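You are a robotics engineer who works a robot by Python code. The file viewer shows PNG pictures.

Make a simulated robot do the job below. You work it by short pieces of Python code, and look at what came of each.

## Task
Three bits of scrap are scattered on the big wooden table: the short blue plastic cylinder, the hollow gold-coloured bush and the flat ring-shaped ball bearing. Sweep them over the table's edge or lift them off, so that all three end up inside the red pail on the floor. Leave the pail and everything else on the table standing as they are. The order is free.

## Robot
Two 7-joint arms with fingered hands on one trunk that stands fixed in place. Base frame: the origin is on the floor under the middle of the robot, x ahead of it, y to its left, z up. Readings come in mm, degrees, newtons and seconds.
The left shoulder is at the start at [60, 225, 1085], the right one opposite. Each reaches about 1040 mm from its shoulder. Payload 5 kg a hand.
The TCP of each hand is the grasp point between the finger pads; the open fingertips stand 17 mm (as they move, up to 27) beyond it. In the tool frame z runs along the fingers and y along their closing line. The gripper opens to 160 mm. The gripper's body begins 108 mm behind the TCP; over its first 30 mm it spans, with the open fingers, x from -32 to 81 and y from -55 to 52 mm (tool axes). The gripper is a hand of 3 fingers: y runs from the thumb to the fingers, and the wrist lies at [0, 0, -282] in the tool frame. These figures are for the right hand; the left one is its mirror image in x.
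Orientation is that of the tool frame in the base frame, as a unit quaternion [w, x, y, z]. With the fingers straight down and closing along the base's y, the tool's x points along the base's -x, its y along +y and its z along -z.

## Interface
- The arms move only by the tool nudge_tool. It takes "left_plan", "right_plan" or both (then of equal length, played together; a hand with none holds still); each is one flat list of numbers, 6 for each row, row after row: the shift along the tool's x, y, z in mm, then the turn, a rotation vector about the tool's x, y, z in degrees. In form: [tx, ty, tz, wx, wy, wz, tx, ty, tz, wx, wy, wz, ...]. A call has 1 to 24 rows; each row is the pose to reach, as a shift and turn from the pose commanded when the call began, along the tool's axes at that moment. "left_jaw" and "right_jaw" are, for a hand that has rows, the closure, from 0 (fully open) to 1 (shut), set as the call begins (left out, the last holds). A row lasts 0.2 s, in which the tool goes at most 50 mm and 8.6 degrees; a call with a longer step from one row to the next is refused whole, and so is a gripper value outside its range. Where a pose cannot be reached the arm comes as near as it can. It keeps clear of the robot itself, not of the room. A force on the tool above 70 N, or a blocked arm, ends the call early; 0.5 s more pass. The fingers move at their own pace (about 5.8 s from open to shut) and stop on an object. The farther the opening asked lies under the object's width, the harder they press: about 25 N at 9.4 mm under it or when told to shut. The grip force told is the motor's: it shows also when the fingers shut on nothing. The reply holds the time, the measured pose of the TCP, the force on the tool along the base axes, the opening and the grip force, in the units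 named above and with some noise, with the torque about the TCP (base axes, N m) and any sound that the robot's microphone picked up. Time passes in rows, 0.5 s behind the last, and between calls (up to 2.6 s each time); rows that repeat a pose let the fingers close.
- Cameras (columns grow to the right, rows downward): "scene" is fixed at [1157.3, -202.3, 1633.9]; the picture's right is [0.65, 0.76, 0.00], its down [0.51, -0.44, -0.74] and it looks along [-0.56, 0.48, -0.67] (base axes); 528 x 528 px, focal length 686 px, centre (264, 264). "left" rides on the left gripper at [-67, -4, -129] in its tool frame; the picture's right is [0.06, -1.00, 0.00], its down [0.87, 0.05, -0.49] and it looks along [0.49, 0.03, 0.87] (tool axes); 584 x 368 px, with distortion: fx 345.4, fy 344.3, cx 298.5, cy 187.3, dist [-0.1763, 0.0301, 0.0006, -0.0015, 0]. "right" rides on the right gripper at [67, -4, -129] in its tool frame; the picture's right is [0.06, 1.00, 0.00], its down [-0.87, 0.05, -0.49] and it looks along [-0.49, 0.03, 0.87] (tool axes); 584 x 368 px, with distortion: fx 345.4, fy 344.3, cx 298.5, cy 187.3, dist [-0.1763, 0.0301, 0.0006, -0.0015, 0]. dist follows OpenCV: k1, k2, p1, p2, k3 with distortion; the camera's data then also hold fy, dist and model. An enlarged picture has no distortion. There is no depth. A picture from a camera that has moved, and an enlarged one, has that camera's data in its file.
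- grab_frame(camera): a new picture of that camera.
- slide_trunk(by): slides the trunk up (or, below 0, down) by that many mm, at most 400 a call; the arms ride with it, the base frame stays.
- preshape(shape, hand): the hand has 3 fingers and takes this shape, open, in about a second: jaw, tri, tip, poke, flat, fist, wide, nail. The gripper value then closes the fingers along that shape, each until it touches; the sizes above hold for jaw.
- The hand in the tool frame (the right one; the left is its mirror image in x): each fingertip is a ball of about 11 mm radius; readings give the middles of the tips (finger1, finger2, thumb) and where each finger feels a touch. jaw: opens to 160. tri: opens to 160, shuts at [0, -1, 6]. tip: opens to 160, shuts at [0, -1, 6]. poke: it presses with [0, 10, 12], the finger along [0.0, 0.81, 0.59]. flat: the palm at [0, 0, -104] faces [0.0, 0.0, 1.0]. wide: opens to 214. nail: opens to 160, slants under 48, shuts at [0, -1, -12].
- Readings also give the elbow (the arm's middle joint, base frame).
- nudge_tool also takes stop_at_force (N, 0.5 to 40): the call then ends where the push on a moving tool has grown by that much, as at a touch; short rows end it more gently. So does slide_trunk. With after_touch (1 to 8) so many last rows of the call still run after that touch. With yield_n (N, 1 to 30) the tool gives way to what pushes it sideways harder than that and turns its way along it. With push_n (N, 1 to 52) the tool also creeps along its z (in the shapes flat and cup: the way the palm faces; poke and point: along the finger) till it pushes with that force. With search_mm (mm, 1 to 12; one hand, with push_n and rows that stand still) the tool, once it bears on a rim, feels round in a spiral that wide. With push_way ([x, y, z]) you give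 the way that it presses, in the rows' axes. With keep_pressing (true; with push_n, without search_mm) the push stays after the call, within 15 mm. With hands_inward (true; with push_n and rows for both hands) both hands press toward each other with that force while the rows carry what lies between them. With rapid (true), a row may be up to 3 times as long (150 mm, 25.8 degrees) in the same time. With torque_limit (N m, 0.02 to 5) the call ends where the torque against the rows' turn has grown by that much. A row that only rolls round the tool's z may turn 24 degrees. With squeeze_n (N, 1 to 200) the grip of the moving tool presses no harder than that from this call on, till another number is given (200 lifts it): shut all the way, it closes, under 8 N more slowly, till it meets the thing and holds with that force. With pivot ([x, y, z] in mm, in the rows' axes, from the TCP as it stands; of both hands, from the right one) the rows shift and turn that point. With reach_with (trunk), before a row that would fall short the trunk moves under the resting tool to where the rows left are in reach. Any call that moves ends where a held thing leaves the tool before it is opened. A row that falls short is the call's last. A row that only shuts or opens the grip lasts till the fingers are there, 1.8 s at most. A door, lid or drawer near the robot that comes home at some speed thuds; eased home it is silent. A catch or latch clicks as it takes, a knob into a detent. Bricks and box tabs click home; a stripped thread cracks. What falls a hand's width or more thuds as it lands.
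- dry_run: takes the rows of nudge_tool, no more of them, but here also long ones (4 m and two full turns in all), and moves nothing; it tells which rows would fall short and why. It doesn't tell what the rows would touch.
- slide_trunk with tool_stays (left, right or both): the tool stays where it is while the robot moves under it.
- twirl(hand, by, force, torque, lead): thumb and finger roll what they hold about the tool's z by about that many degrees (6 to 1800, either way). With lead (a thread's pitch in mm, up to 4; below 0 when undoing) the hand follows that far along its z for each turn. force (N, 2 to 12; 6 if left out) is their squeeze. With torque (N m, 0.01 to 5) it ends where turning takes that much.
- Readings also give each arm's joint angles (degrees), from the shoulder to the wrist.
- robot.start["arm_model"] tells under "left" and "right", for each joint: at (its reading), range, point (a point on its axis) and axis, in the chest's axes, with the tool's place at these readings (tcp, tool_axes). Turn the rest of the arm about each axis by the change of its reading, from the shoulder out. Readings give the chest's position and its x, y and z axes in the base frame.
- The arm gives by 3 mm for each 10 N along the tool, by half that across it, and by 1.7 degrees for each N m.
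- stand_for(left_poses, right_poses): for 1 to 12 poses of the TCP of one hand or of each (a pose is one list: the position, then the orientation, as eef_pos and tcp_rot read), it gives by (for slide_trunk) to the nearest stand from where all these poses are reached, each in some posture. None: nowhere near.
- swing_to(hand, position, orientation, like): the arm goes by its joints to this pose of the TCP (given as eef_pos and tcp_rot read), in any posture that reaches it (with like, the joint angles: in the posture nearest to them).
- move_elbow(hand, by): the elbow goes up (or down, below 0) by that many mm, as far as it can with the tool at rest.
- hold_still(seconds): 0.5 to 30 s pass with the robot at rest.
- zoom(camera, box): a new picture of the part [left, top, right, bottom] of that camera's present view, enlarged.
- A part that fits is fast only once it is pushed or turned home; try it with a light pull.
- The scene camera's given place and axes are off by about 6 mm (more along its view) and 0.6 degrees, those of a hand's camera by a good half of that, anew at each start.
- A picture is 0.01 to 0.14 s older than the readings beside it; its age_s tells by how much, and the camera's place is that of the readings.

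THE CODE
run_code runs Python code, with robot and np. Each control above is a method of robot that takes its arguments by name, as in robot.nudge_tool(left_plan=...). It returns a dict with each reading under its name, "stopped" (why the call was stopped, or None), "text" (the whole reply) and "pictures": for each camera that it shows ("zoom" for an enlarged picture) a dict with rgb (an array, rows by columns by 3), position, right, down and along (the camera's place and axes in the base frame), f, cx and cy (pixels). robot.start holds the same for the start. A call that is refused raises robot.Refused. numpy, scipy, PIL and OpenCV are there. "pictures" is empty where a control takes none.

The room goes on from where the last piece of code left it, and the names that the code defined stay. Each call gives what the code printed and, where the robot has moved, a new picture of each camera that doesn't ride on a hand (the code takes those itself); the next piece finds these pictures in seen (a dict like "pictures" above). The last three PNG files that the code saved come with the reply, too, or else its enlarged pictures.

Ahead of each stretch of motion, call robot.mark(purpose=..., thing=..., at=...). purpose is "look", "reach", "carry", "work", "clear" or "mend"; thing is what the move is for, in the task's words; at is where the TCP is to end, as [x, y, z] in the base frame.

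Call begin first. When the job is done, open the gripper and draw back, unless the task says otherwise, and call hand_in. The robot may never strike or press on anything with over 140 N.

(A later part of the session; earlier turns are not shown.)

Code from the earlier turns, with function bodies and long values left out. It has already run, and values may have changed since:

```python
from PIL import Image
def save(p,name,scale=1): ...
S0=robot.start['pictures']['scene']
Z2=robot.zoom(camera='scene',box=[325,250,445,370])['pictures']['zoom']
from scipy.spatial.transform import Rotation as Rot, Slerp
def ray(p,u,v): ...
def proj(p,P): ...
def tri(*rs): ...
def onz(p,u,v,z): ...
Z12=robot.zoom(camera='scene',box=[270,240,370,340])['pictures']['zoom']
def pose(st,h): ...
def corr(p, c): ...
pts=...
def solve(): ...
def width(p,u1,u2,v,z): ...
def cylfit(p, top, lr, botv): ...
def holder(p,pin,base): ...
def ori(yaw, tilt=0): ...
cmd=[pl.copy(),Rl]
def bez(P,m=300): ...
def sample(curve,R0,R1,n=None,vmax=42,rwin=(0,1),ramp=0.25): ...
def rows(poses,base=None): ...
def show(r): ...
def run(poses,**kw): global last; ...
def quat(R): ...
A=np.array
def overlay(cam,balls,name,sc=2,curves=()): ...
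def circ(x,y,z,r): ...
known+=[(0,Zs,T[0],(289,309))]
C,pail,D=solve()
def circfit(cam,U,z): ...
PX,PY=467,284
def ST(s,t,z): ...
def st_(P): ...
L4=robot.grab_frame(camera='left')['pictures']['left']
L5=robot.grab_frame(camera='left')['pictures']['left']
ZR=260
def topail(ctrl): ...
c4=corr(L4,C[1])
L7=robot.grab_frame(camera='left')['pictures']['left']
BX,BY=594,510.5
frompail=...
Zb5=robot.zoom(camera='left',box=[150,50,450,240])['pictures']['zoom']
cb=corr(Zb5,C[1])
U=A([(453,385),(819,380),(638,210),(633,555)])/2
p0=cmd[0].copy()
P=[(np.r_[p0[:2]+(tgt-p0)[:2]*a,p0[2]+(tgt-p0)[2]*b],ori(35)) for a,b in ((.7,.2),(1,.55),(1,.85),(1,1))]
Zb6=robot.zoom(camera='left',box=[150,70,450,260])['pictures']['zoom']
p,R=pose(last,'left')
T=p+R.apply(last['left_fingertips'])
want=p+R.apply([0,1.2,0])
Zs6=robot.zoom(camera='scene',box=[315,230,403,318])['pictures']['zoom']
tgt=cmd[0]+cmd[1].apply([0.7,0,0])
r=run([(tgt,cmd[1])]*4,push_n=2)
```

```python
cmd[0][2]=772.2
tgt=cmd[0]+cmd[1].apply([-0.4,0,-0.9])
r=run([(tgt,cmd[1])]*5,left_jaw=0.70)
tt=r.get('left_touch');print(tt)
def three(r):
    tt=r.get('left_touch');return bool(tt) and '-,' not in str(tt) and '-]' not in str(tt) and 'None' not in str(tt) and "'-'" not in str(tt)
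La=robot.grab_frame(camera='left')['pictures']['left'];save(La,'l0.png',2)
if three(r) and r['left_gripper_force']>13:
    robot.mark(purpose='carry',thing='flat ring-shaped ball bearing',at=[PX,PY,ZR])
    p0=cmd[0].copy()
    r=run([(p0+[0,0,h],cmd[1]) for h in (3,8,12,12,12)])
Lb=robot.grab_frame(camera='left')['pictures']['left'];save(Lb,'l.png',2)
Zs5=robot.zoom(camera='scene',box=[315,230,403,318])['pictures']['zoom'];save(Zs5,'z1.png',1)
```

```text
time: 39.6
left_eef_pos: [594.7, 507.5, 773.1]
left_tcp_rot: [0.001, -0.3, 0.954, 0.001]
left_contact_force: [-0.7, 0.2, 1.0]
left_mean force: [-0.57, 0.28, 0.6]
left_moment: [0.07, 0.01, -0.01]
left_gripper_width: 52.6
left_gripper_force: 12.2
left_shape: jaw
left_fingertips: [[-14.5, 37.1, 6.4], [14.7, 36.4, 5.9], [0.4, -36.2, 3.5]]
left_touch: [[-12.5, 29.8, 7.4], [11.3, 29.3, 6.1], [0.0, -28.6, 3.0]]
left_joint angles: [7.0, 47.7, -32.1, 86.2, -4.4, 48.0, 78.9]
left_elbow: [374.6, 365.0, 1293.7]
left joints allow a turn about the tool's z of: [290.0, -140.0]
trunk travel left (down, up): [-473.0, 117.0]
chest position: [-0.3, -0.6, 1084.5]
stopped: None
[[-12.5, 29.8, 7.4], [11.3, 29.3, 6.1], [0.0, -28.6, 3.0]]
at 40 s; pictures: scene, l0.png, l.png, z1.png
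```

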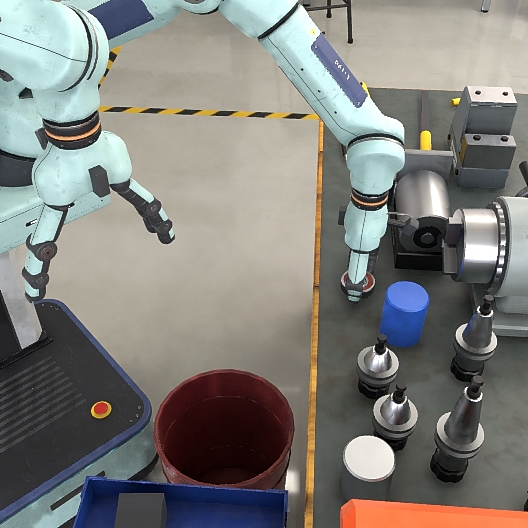

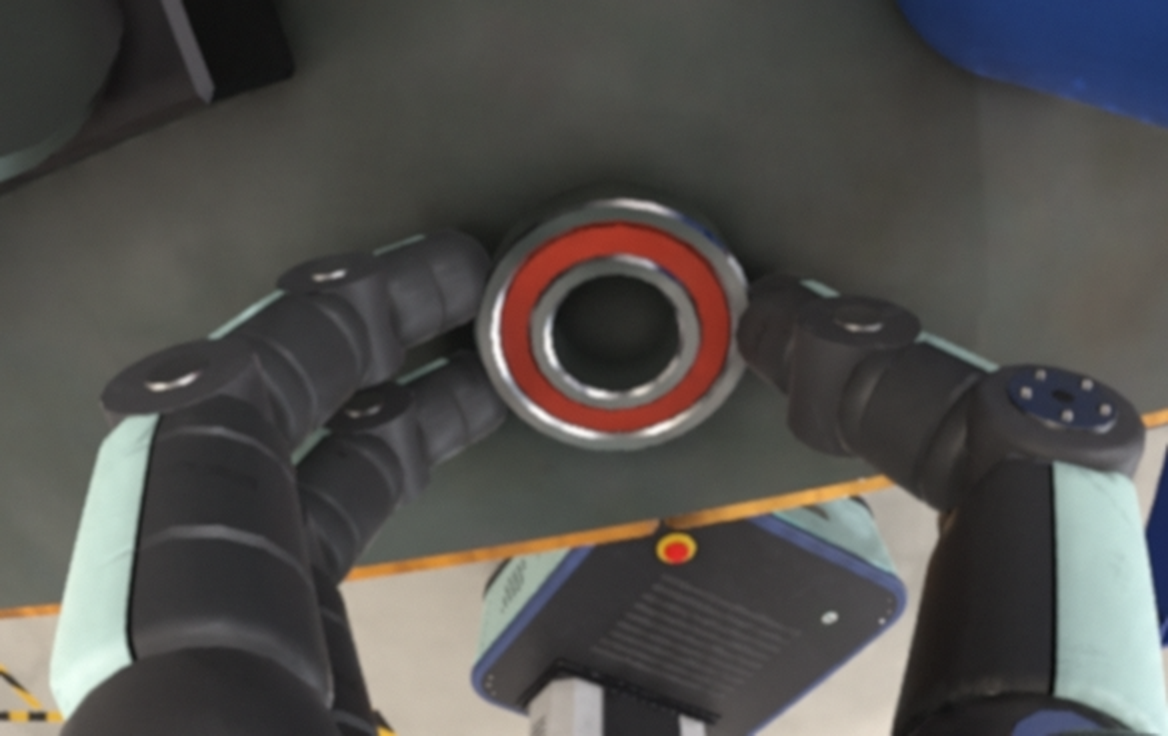

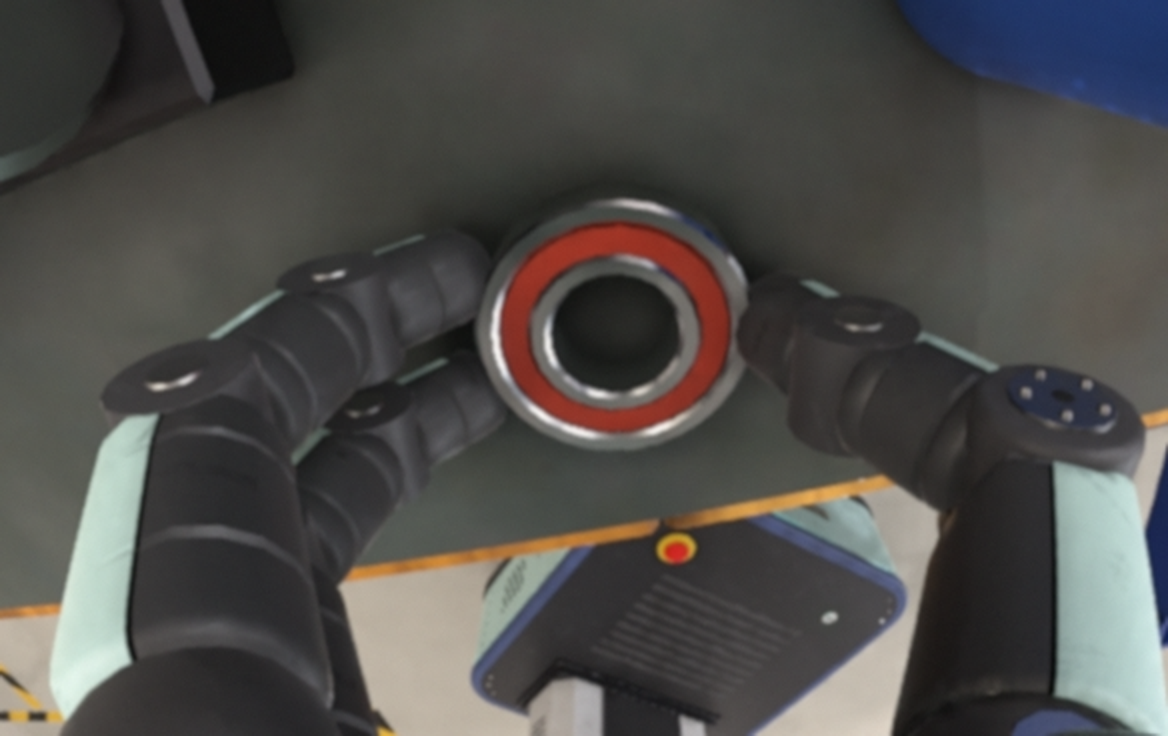

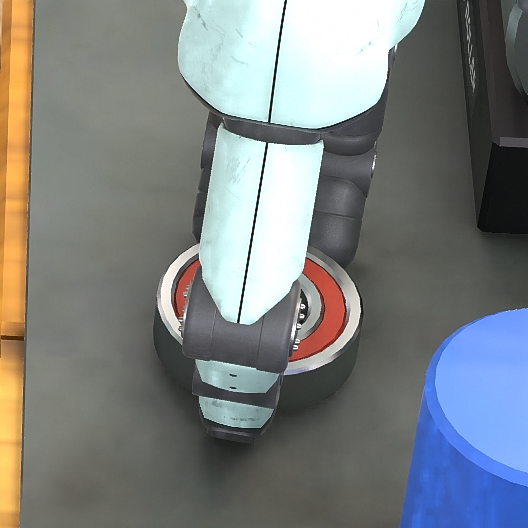

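```python
piv=A([0,36,6.]);R1=cmd[1]*Rot.from_rotvec([np.radians(-1.8),0,0])
tgt=cmd[0]+cmd[1].apply(piv)-R1.apply(piv)
r=run([(tgt,R1)]*2,left_jaw=0.721)
if three(r) and r['left_gripper_force']>13:
    robot.mark(purpose='carry',thing='flat ring-shaped ball bearing',at=[PX,PY,ZR])
    p0=cmd[0].copy()
    r=run([(p0+[0,0,h],cmd[1]) for h in (3,8,12,12,12)])
Lb=robot.grab_frame(camera='left')['pictures']['left'];save(Lb,'l.png',2)
Zs5=robot.zoom(camera='scene',box=[315,230,403,318])['pictures']['zoom'];save(Zs5,'z1.png',1)
```

```text
time: 40.4
left_eef_pos: [595.2, 507.0, 773.4]
left_tcp_rot: [-0.003, -0.301, 0.954, 0.012]
left_contact_force: [0.3, -1.4, 3.6]
left_moment: [-0.22, -0.12, -0.06]
left_gripper_width: 52.1
left_gripper_force: 20.2
left_shape: jaw
left_fingertips: [[-14.5, 37.1, 6.4], [14.7, 35.5, 5.3], [0.4, -36.2, 3.5]]
left_touch: [[-12.4, 29.3, 5.9], [11.6, 29.0, 5.7], [0.0, -30.7, 7.2]]
left_joint angles: [5.9, 48.3, -33.1, 86.0, -5.2, 48.2, 80.0]
left_elbow: [378.1, 359.2, 1295.1]
left joints allow a turn about the tool's z of: [290.0, -140.0]
trunk travel left (down, up): [-473.0, 117.0]
chest position: [-0.6, -0.6, 1084.5]
stopped: None
time: 41.4
left_eef_pos: [595.4, 508.0, 784.7]
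left_tcp_rot: [-0.003, -0.3, 0.954, 0.015]
left_contact_force: [0.1, -0.2, -2.0]
left_mean force: [0.07, -0.51, -2.23]
left_moment: [0.04, 0.0, 0.0]
left_gripper_width: 51.8
left_gripper_force: 19.7
left_shape: jaw
left_fingertips: [[-15.0, 36.2, 6.2], [14.7, 35.5, 5.3], [0.4, -36.2, 3.5]]
left_touch: [[-12.0, 28.8, 6.4], [11.4, 29.1, 6.1], [-0.3, -28.2, 4.8]]
left_joint angles: [4.9, 47.4, -33.9, 86.1, -5.9, 49.4, 80.1]
left_elbow: [371.8, 356.7, 1302.1]
left joints allow a turn about the tool's z of: [290.0, -140.0]
trunk travel left (down, up): [-473.0, 117.0]
chest position: [-0.4, 0.6, 1084.2]
stopped: None
at 41 s; pictures: scene, l.png, z1.png
```

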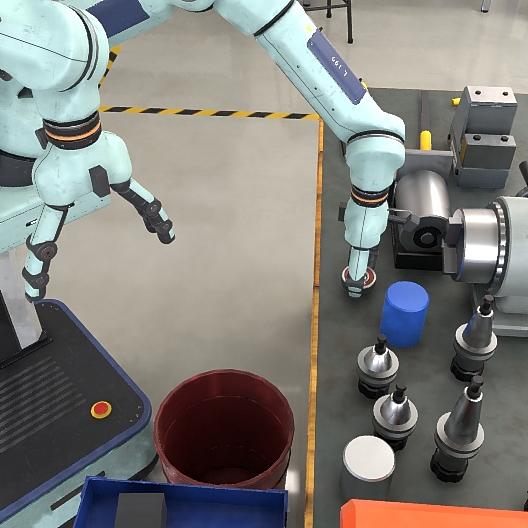

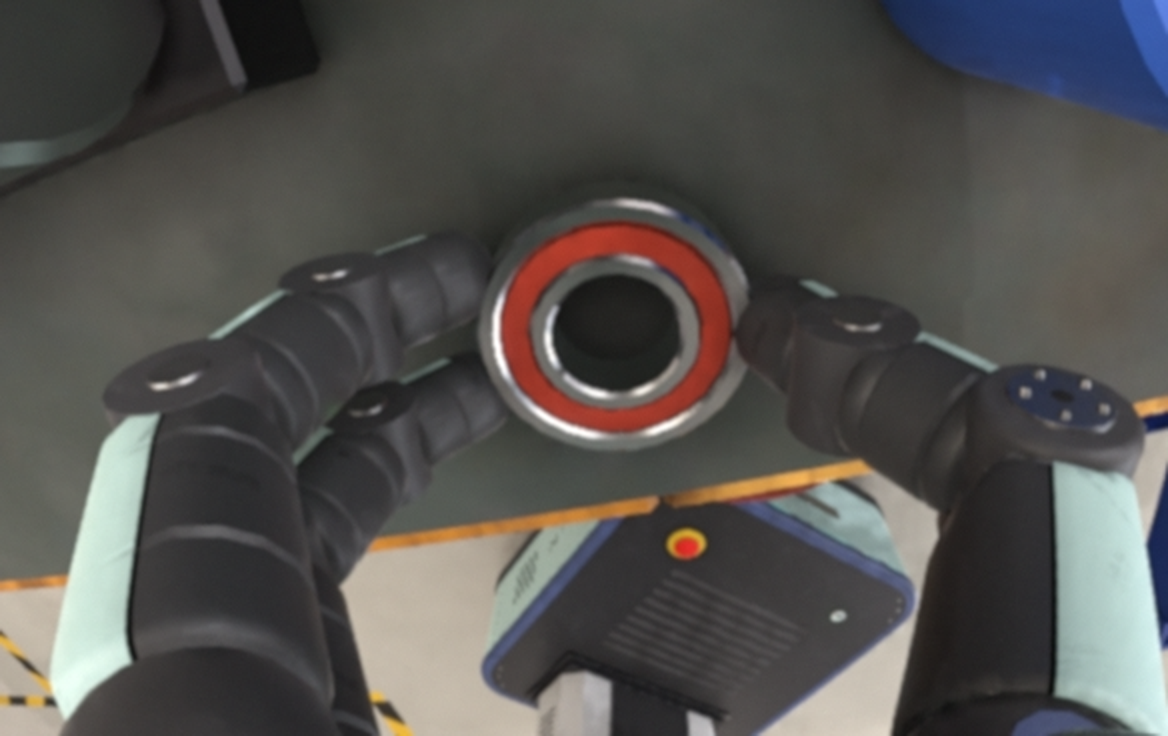

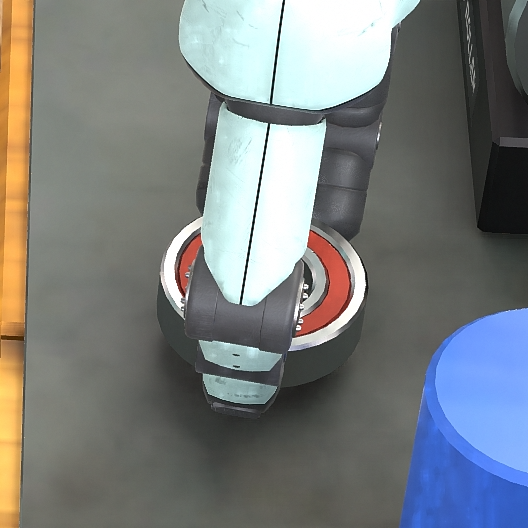

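```python
P=sample(topail([cmd[0],ST(70,40,815),ST(110,-70,835),ST(129,-175,815)]),cmd[1],ori(35),n=20,ramp=0.18)
print(A([st_(p) for p,_ in P]))
r=run(P)
if not r['stopped']:
    robot.mark(purpose='clear',thing='flat ring-shaped ball bearing',at=[PX,PY,ZR])
    r=run([tuple(cmd)],left_jaw=0.58)
L8=robot.grab_frame(camera='left')['pictures']['left'];save(L8,'l.png',1)
Z14=robot.zoom(camera='scene',box=[368,180,528,340])['pictures']['zoom'];save(Z14,'z1.png',2)
```

```text
[[  63.8   63.8  788.3]
 [  68.7   47.7  797.8]
 [  77.9   18.3  807.6]
 [  90.8  -24.6  814. ]
 [ 103.3  -69.4  813. ]
 [ 114.7 -113.1  802.1]
 [ 123.5 -150.3  776.3]
 [ 128.  -171.2  735.4]
 [ 129.2 -177.9  689.4]
 [ 129.4 -178.9  642.9]
 [ 129.4 -178.9  596.3]
 [ 129.4 -178.9  549.8]
 [ 129.4 -178.9  503.2]
 [ 129.4 -178.9  456.6]
 [ 129.4 -178.9  410.1]
 [ 129.4 -178.9  363.5]
 [ 129.4 -178.9  318.2]
 [ 129.4 -178.9  285.9]
 [ 129.4 -178.9  266.5]
 [ 129.4 -178.9  260. ]]
time: 45.9
left_eef_pos: [468.6, 285.1, 262.2]
left_tcp_rot: [-0.001, -0.301, 0.954, 0.001]
left_contact_force: [-0.1, 0.0, -2.0]
left_moment: [0.0, 0.0, 0.02]
left_gripper_width: 51.8
left_gripper_force: 19.3
left_shape: jaw
left_fingertips: [[-15.0, 36.2, 6.2], [14.7, 35.5, 5.3], [0.4, -36.2, 3.5]]
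left_touch: [[-11.6, 28.9, 5.9], [11.6, 28.3, 6.3], [-0.3, -28.6, 4.5]]
left_joint angles: [14.8, 109.0, -22.5, 63.9, 17.3, 4.2, 99.0]
left_elbow: [411.8, 270.1, 893.4]
left joints allow a turn about the tool's z of: [350.0, -130.0]
trunk travel left (down, up): [-473.0, 117.0]
chest position: [-0.4, 0.5, 1084.3]
stopped: None
time: 47.1
left_eef_pos: [468.4, 284.9, 262.0]
left_tcp_rot: [-0.001, -0.301, 0.954, 0.001]
left_contact_force: [0.3, 0.4, -0.2]
left_mean force: [-0.1, 0.08, -1.0]
left_moment: [0.0, 0.02, 0.01]
left_gripper_width: 66.6
left_gripper_force: 0.0
left_shape: jaw
left_fingertips: [[-15.1, 43.0, 6.0], [15.5, 43.1, 6.0], [-0.3, -45.2, 3.5]]
left_joint angles: [14.8, 109.0, -22.4, 63.9, 17.4, 4.1, 99.0]
left_elbow: [411.8, 270.1, 893.4]
left joints allow a turn about the tool's z of: [350.0, -130.0]
trunk travel left (down, up): [-473.0, 117.0]
chest position: [-0.5, 0.5, 1084.3]
heard: thud
stopped: None
at 47 s; pictures: scene, l.png, z1.png
```

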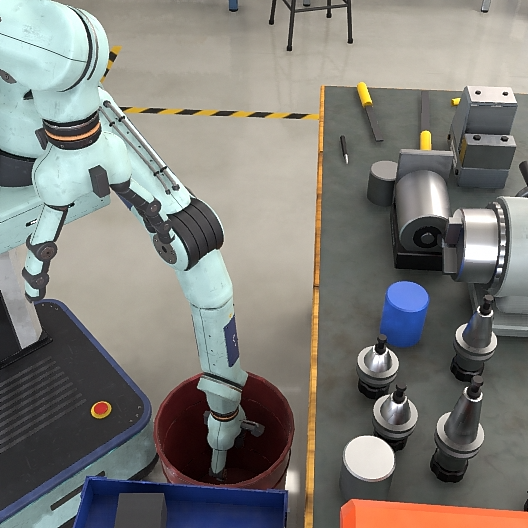

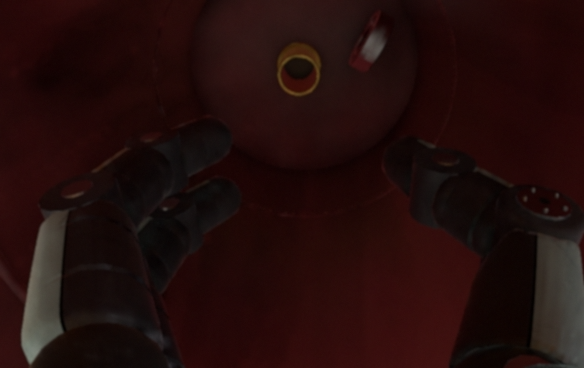

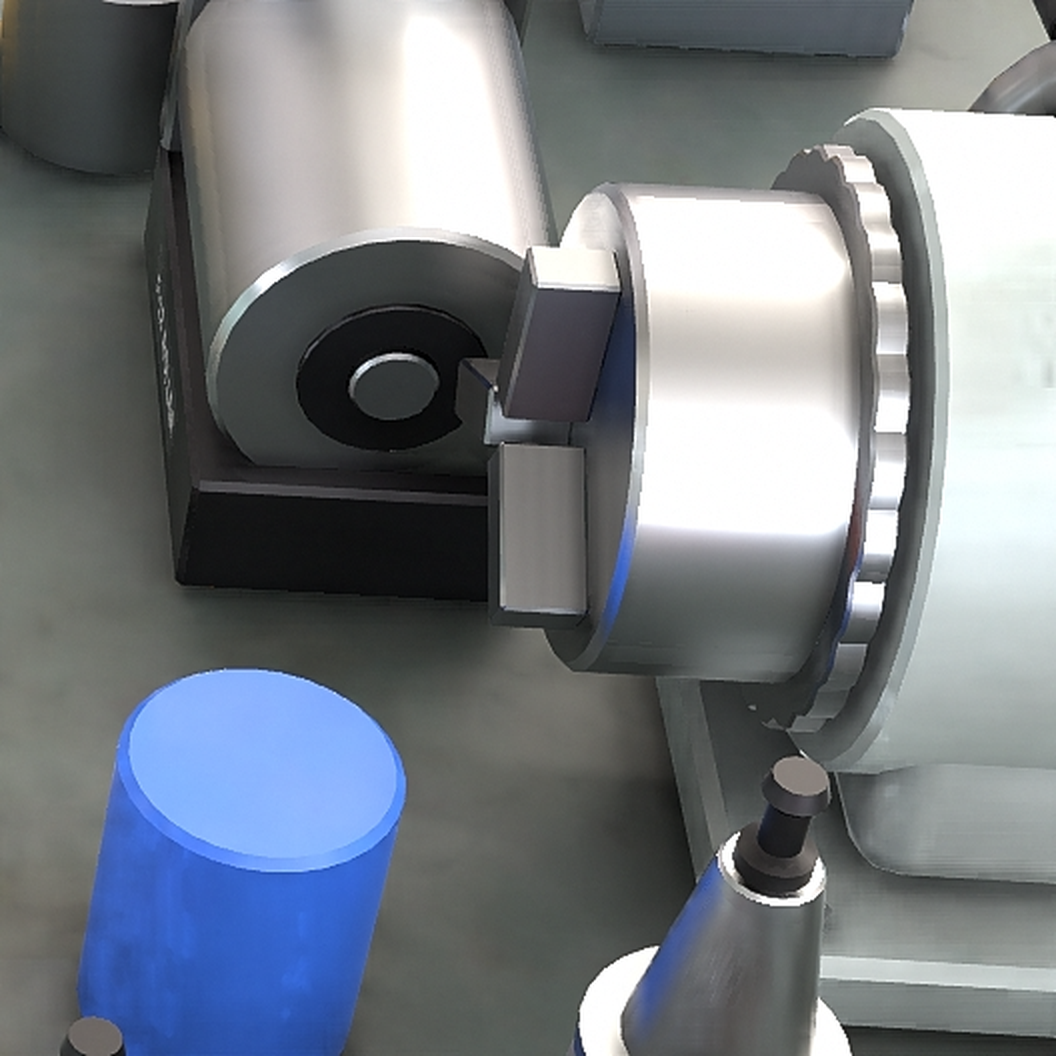

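```python
pts['bearing']+=[(1,Zb6,(304,190.5)),(1,Zb5,(318,193)),(1,L5,(468,32.5))]
known+=[(0,Z12,A([594.0,508.0,770.8]),(466,213))]*3
C,pail,D=solve()
ZT=755
cz2=corr(Z2,C[0]);cs=corr(S0,C[0])
bl=cylfit(cz2,(364,201),(266,460),430);print('blue',bl,st_(bl))
ca=corr(La,C[1])
print([round(float(np.linalg.norm(onz(ca,u/2,v/2,756)[:2]-bl[:2])),1) for u,v in [(901,5),(925,43),(972,74)]])
c14=corr(Z14,C[0])
for nm,uv in dict(jawtop=(266,134),jawnear=(249,305)).items():
    print(nm,[st_(onz(c14,*uv,z)) for z in (860,900,940,980)])
print('h1',st_(holder(cs,(382,338),(373.5,386))[0]),'h3',st_(holder(cs,(488,298),(467.5,369))[0]))
```

```text
21.294812170539736
[[-0.67 -0.05 -0.25  1.68  1.7  -1.84]
 [-0.23  0.02 -0.23 -5.18  0.28 -4.06]
 [-0.26 -0.21  0.07 -1.31 -0.03  2.66]]
pail [466.8 282.9 388.2 150. ]
seam1 [545.2 459.3 749.5]
bearing [595.1 509.  768.9]
bush [368.7 735.8 813.5]
flange [368.7 735.7 757.3]
grey [445.3 743.6 826.3]
grey2 [876.7 227.5 827. ]
pin2 [848.8 310.9 882.6]
estop [172.2 134.2 263.9]
seam2 [233.9 769.  749.7]
bushB [337.6 728.4 812.7]
blue [719.4 483.6 842.8  35.3] [166.7 140.7 842.8]
[36.3, 37.5, 37.8]
jawtop [array([-11.9, 224.1, 860. ]), array([ 38.6, 210.8, 900. ]), array([ 89. , 197.5, 940. ]), array([139.4, 184.2, 980. ])]
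jawnear [array([125.2, 199.5, 860. ]), array([168.6, 187.5, 900. ]), array([211.9, 175.5, 940. ]), array([255.3, 163.5, 980. ])]
h1 [285.3  90.5 870. ] h3 [238.3 242.5 917.9]
at 47 s; pictures: none, as the robot has not moved
```

```python
RB=ori(45,20)
G=A([719.4,484,822.])-RB.apply([0,0.5,5.5])*[1,1,0]
robot.mark(purpose='reach',thing='short blue plastic cylinder',at=[float(x) for x in G])
H=G-RB.apply([0,0,58])
P=sample(frompail([ST(130,-160,900),ST(150,30,950),G-RB.apply([0,0,130]),H]),cmd[1],RB,n=24,ramp=0.16,rwin=(0.4,0.92))
print(A([st_(p) for p,_ in P]))
d=robot.dry_run(left_plan=rows(P));print(d['text'])
if 'every row is in reach' in d['text']:
    r=run(P,left_jaw=0.47)
Zb7=robot.zoom(camera='left',box=[130,30,470,246])['pictures']['zoom']
p,R=pose(last,'left');T=p+R.apply(last['left_fingertips'])
overlay(corr(Zb7,C[1]),list(zip(T,(11,11,12))),'z1.png',curves=[circ(*bl[:2],bl[2],35.3)])
```

```text
[[ 129.4 -178.9  265.7]
 [ 129.4 -178.9  282.9]
 [ 129.4 -178.9  311.6]
 [ 129.4 -178.9  351.7]
 [ 129.4 -178.9  395.8]
 [ 129.4 -178.9  439.8]
 [ 129.4 -178.9  483.8]
 [ 129.4 -178.9  527.9]
 [ 129.4 -178.9  571.9]
 [ 129.4 -178.9  615.9]
 [ 129.4 -178.9  660. ]
 [ 129.5 -177.7  704. ]
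 [ 129.9 -172.3  747.6]
 [ 131.1 -160.   789.8]
 [ 133.2 -139.1  828.4]
 [ 136.5 -110.2  861.4]
 [ 140.6  -75.3  887.7]
 [ 145.6  -36.3  907.4]
 [ 151.2    5.5  920. ]
 [ 157.5   48.8  924. ]
 [ 163.2   87.2  915. ]
 [ 166.2  108.7  896.8]
 [ 166.9  117.2  881.8]
 [ 167.   119.3  876.5]]
every row is in reach
left fingertips at the last pose, as now bent (base frame): [[686.0, 512.0, 877.0], [666.0, 492.0, 866.0], [738.0, 438.0, 873.0]]
time: 52.6
left_eef_pos: [704.9, 469.8, 875.8]
left_tcp_rot: [0.159, -0.378, 0.91, 0.066]
left_contact_force: [-0.3, 0.4, -0.5]
left_moment: [-0.01, -0.04, 0.02]
left_gripper_width: 83.9
left_gripper_force: 0.0
left_shape: jaw
left_fingertips: [[-14.7, 53.8, 6.1], [15.0, 52.9, 6.4], [-0.3, -54.0, 4.1]]
left_joint angles: [-17.4, 50.8, -53.6, 85.9, 9.4, 38.5, 94.6]
left_elbow: [380.9, 242.4, 1332.2]
left joints allow a turn about the tool's z of: [310.0, -110.0]
trunk travel left (down, up): [-473.0, 117.0]
chest position: [-0.5, 0.5, 1083.9]
stopped: None
at 53 s; pictures: scene, z1.png
```

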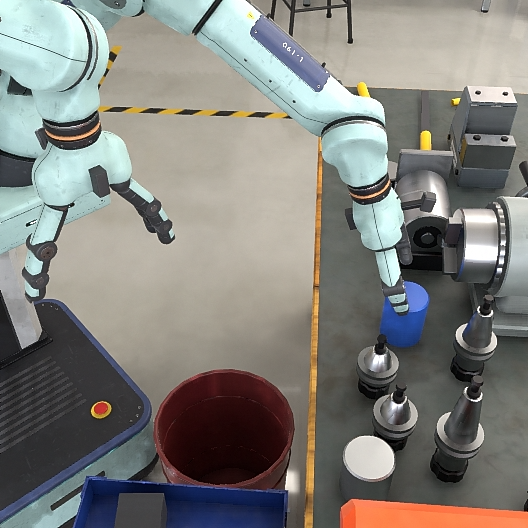

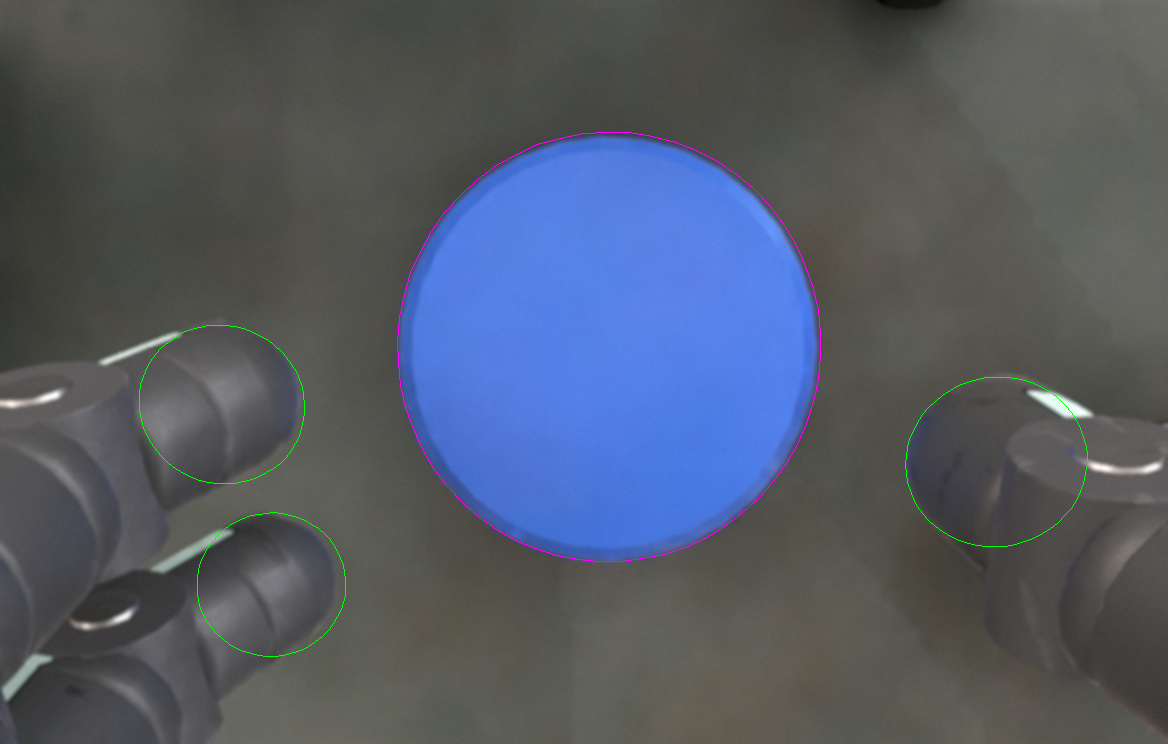

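```python
G2=G+[-0.3,-0.7,0]
r=run(sample(bez([cmd[0],G2]),cmd[1],RB,n=5))
if not r['stopped']:
    r=run([tuple(cmd)],left_jaw=0.665)
    La=robot.grab_frame(camera='left')['pictures']['left'];save(La,'l0.png',1)
    if three(r) and r['left_gripper_force']>16:
        robot.mark(purpose='carry',thing='short blue plastic cylinder',at=[PX,PY,ZR])
        p0=cmd[0].copy()
        r=run([(p0+[0,0,h],cmd[1]) for h in (3,8,12,12,12)])
Lb=robot.grab_frame(camera='left')['pictures']['left'];save(Lb,'l.png',1)
Zs5=robot.zoom(camera='scene',box=[330,220,490,380])['pictures']['zoom'];save(Zs5,'z1.png',1)
```

```text
time: 54.0
left_eef_pos: [719.2, 481.5, 823.5]
left_tcp_rot: [0.159, -0.376, 0.91, 0.066]
left_contact_force: [0.3, -0.3, 1.0]
left_moment: [0.0, 0.02, 0.05]
left_gripper_width: 83.9
left_gripper_force: 0.1
left_shape: jaw
left_fingertips: [[-14.7, 53.8, 6.1], [15.0, 52.9, 6.4], [-0.3, -54.0, 4.1]]
left_joint angles: [-11.7, 56.0, -49.9, 82.3, 12.6, 34.9, 94.2]
left_elbow: [404.7, 254.4, 1289.7]
left joints allow a turn about the tool's z of: [310.0, -110.0]
trunk travel left (down, up): [-473.0, 117.0]
chest position: [-0.5, 0.5, 1083.9]
stopped: None
time: 55.4
left_eef_pos: [719.3, 481.4, 823.5]
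left_tcp_rot: [0.159, -0.377, 0.91, 0.065]
left_contact_force: [0.6, 0.3, -0.4]
left_mean force: [0.44, -0.35, 0.21]
left_moment: [-0.02, 0.05, -0.01]
left_gripper_width: 61.4
left_gripper_force: 21.8
left_shape: jaw
left_fingertips: [[-14.7, 41.3, 5.7], [15.8, 41.6, 5.9], [-0.2, -42.3, 4.2]]
left_touch: [[-13.4, 33.1, 5.1], [11.5, 35.3, 7.3], [0.7, -32.7, 3.9]]
left_joint angles: [-11.7, 55.9, -49.9, 82.3, 12.6, 34.8, 94.2]
left_elbow: [404.7, 254.4, 1289.7]
left joints allow a turn about the tool's z of: [310.0, -110.0]
trunk travel left (down, up): [-473.0, 117.0]
chest position: [-0.4, 0.5, 1083.9]
stopped: None
time: 56.6
left_eef_pos: [718.1, 482.1, 835.0]
left_tcp_rot: [0.16, -0.377, 0.91, 0.065]
left_contact_force: [0.3, -0.1, -3.9]
left_mean force: [-0.14, 0.14, -3.79]
left_moment: [0.02, -0.01, 0.0]
left_gripper_width: 61.3
left_gripper_force: 19.5
left_shape: jaw
left_fingertips: [[-14.6, 40.2, 6.5], [15.8, 41.6, 5.9], [0.1, -42.2, 5.3]]
left_touch: [[-12.8, 32.7, 5.5], [11.5, 35.3, 7.3], [0.6, -33.4, 4.2]]
left_joint angles: [-12.5, 55.0, -50.5, 82.3, 11.9, 36.1, 94.0]
left_elbow: [401.9, 256.5, 1295.9]
left joints allow a turn about the tool's z of: [310.0, -110.0]
trunk travel left (down, up): [-473.0, 117.0]
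chest position: [-0.2, 0.7, 1083.9]
stopped: None
at 57 s; pictures: scene, l0.png, l.png, z1.png
```

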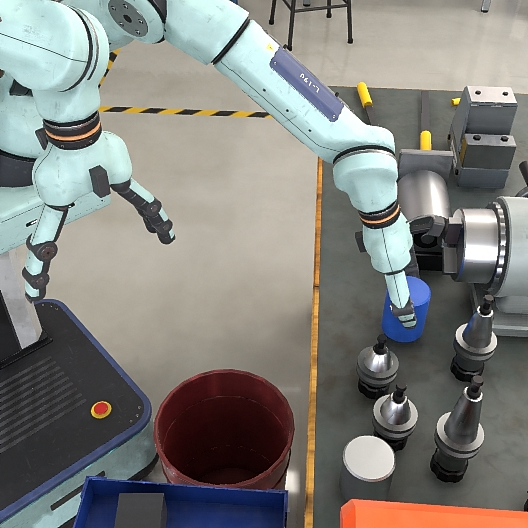

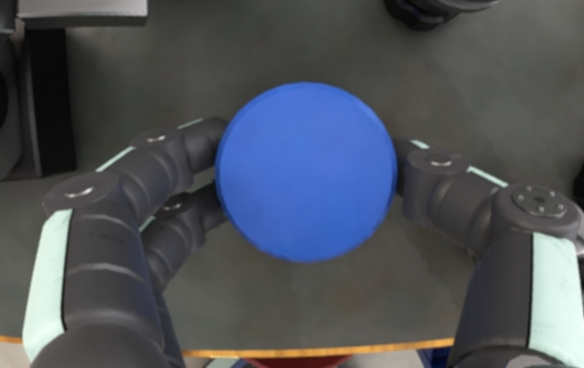

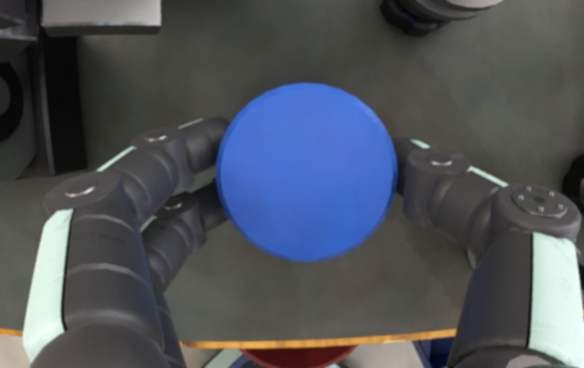

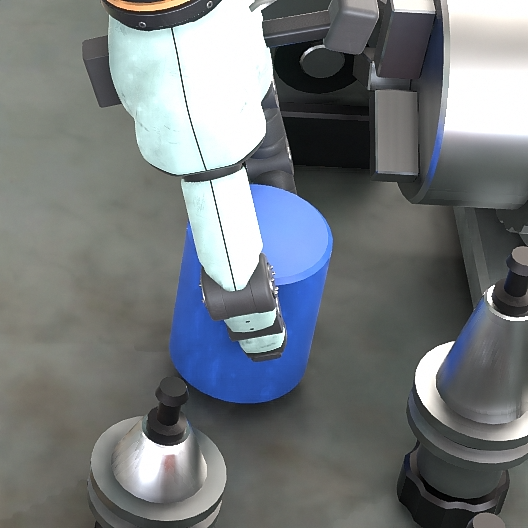

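```python
P=sample(topail([cmd[0],ST(160,100,880),ST(135,-30,900),ST(129,-170,870)]),cmd[1],ori(38,4),n=24,ramp=0.18,rwin=(0.15,0.7))
print(A([st_(p) for p,_ in P]))
d=robot.dry_run(left_plan=rows(P));print(d['text'])
if 'every row is in reach' in d['text']:
    r=run(P)
    if not r['stopped']:
        robot.mark(purpose='clear',thing='short blue plastic cylinder',at=[PX,PY,ZR])
        r=run([tuple(cmd)],left_jaw=0.52)
L9=robot.grab_frame(camera='left')['pictures']['left'];save(L9,'l.png',2)
```

```text
[[ 166.6  135.   837.7]
 [ 164.4  123.3  847.1]
 [ 160.5  101.   858.5]
 [ 155.    67.3  868.3]
 [ 148.7   24.2  873.1]
 [ 143.2  -19.2  870.8]
 [ 138.5  -61.7  861. ]
 [ 134.6 -101.1  842.3]
 [ 131.9 -134.3  814. ]
 [ 130.3 -157.9  777.2]
 [ 129.6 -171.5  735.6]
 [ 129.4 -177.4  692.2]
 [ 129.4 -178.9  648.4]
 [ 129.4 -178.9  604.5]
 [ 129.4 -178.9  560.6]
 [ 129.4 -178.9  516.7]
 [ 129.4 -178.9  472.9]
 [ 129.4 -178.9  429. ]
 [ 129.4 -178.9  385.1]
 [ 129.4 -178.9  341.2]
 [ 129.4 -178.9  305.7]
 [ 129.4 -178.9  280.3]
 [ 129.4 -178.9  265.1]
 [ 129.4 -178.9  260. ]]
every row is in reach
left fingertips at the last pose, as now bent (base frame): [[456.0, 326.0, 255.0], [431.0, 309.0, 253.0], [495.0, 252.0, 255.0]]
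time: 61.8
left_eef_pos: [469.3, 285.5, 260.8]
left_tcp_rot: [0.034, -0.325, 0.945, 0.013]
left_contact_force: [-0.7, -0.3, -5.0]
left_moment: [0.0, -0.02, 0.03]
left_gripper_width: 61.1
left_gripper_force: 19.4
left_shape: jaw
left_fingertips: [[-14.6, 40.2, 6.5], [15.8, 41.6, 5.9], [0.1, -42.2, 5.3]]
left_touch: [[-13.5, 33.2, 4.7], [13.0, 35.2, 6.7], [1.1, -33.1, 3.8]]
left_joint angles: [13.4, 109.0, -22.4, 67.4, 21.5, -4.1, 103.1]
left_elbow: [414.1, 260.8, 896.0]
left joints allow a turn about the tool's z of: [360.0, -160.0]
trunk travel left (down, up): [-473.0, 117.0]
chest position: [0.5, 0.6, 1083.4]
stopped: None
time: 63.0
left_eef_pos: [469.4, 285.6, 261.9]
left_tcp_rot: [0.034, -0.326, 0.945, 0.012]
left_contact_force: [0.0, 0.2, -0.1]
left_mean force: [-0.01, 0.17, -1.67]
left_moment: [0.01, 0.01, 0.02]
left_gripper_width: 75.9
left_gripper_force: 0.1
left_shape: jaw
left_fingertips: [[-14.5, 48.3, 6.2], [15.0, 48.8, 7.5], [0.2, -50.0, 4.2]]
left_joint angles: [13.4, 108.9, -22.3, 67.7, 21.6, -4.3, 103.1]
left_elbow: [415.0, 259.5, 895.1]
left joints allow a turn about the tool's z of: [360.0, -160.0]
trunk travel left (down, up): [-473.0, 117.0]
chest position: [0.3, 0.5, 1083.4]
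heard: thud
stopped: None
at 63 s; pictures: scene, l.png
```

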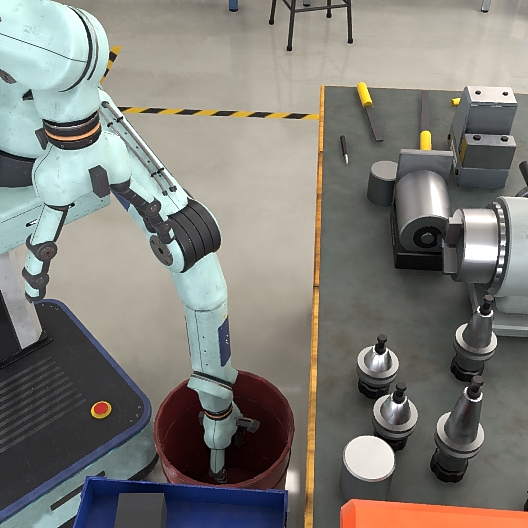

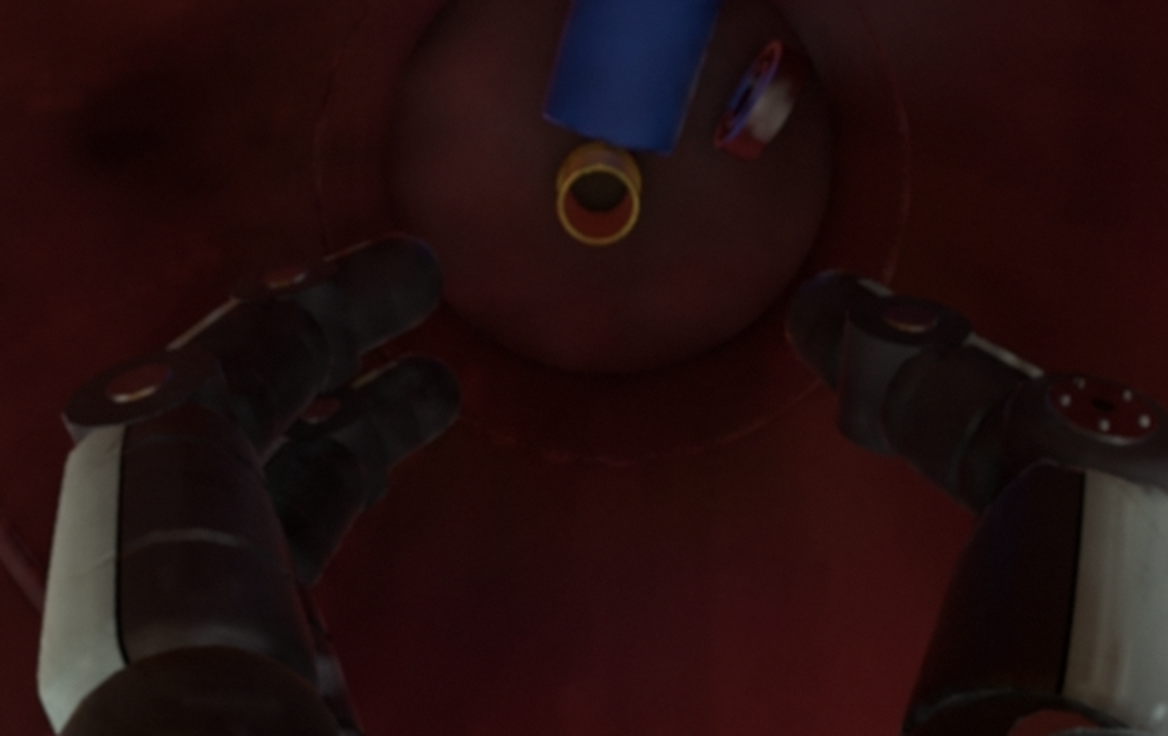

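```python
endp=A([440,290,720.])
robot.mark(purpose='clear',thing='red pail',at=[float(x) for x in endp])
r=run(sample(bez([cmd[0],[PX,PY,500],[PX,PY,620],endp]),cmd[1],ori(38,4),n=14),left_jaw=0.0)
Lf=robot.zoom(camera='left',box=[180,0,420,160])['pictures']['zoom'];save(Lf,'l.png',1)
Sf=robot.grab_frame(camera='scene')['pictures']['scene']
df=np.abs(Sf['rgb'].astype(int)-S0['rgb'].astype(int)).clip(0,85).astype(np.uint8)*3
Image.fromarray(np.hstack([S0['rgb'],Sf['rgb'],df])).save('cmp.png')
```

```text
time: 66.2
left_eef_pos: [442.0, 288.7, 719.0]
left_tcp_rot: [0.034, -0.326, 0.945, 0.011]
left_contact_force: [0.0, -0.6, 0.3]
left_moment: [-0.02, -0.02, 0.01]
left_gripper_width: 159.2
left_gripper_force: 0.1
left_shape: jaw
left_fingertips: [[-15.6, 90.8, 6.8], [14.9, 90.9, 5.5], [0.4, -92.9, 4.7]]
left_joint angles: [-15.8, 45.3, -32.3, 132.3, 20.9, 1.0, 99.0]
left_elbow: [363.1, 252.9, 1350.2]
left joints allow a turn about the tool's z of: [360.0, -140.0]
trunk travel left (down, up): [-473.0, 117.0]
chest position: [-0.0, -0.5, 1084.3]
stopped: None
at 66 s; pictures: scene, l.png, cmp.png
```

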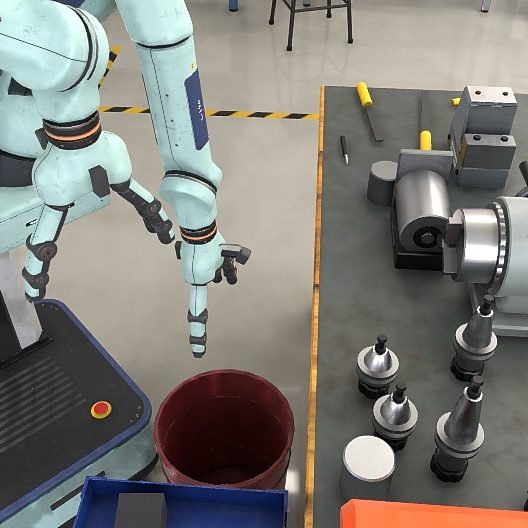

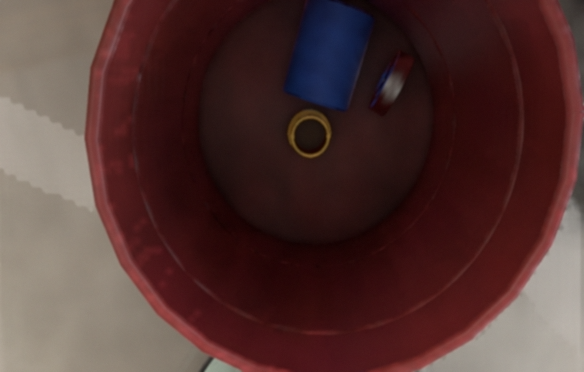

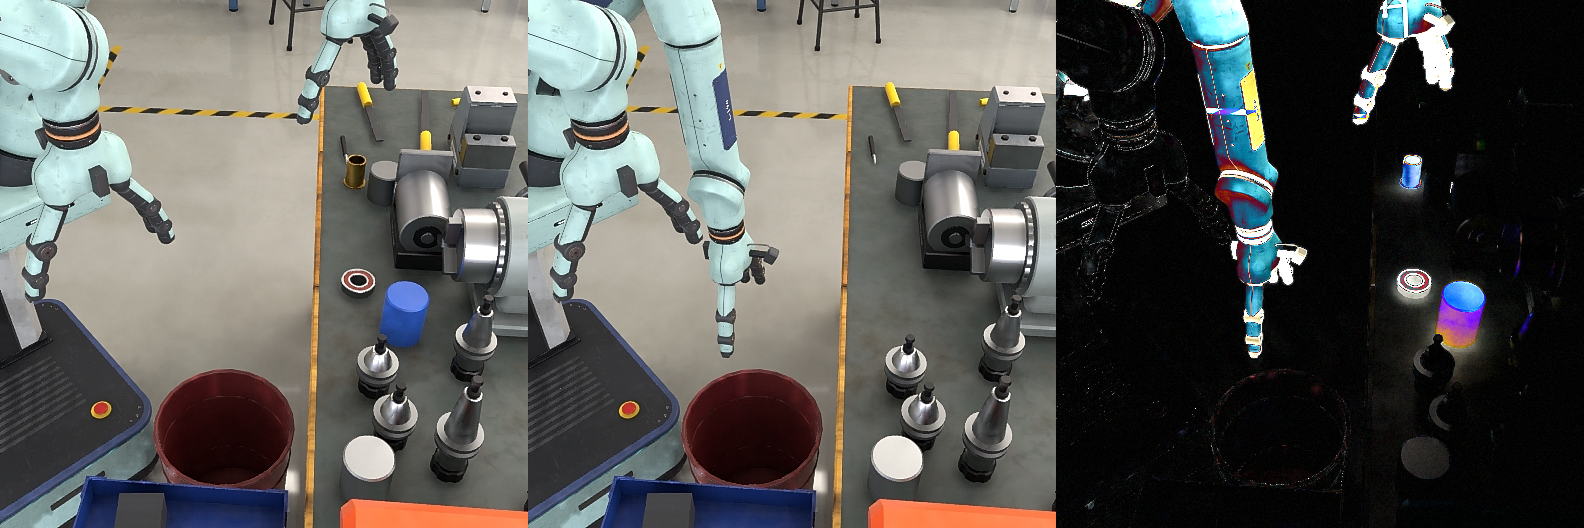

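Request:
hand_in()

```text
Handed in.
```

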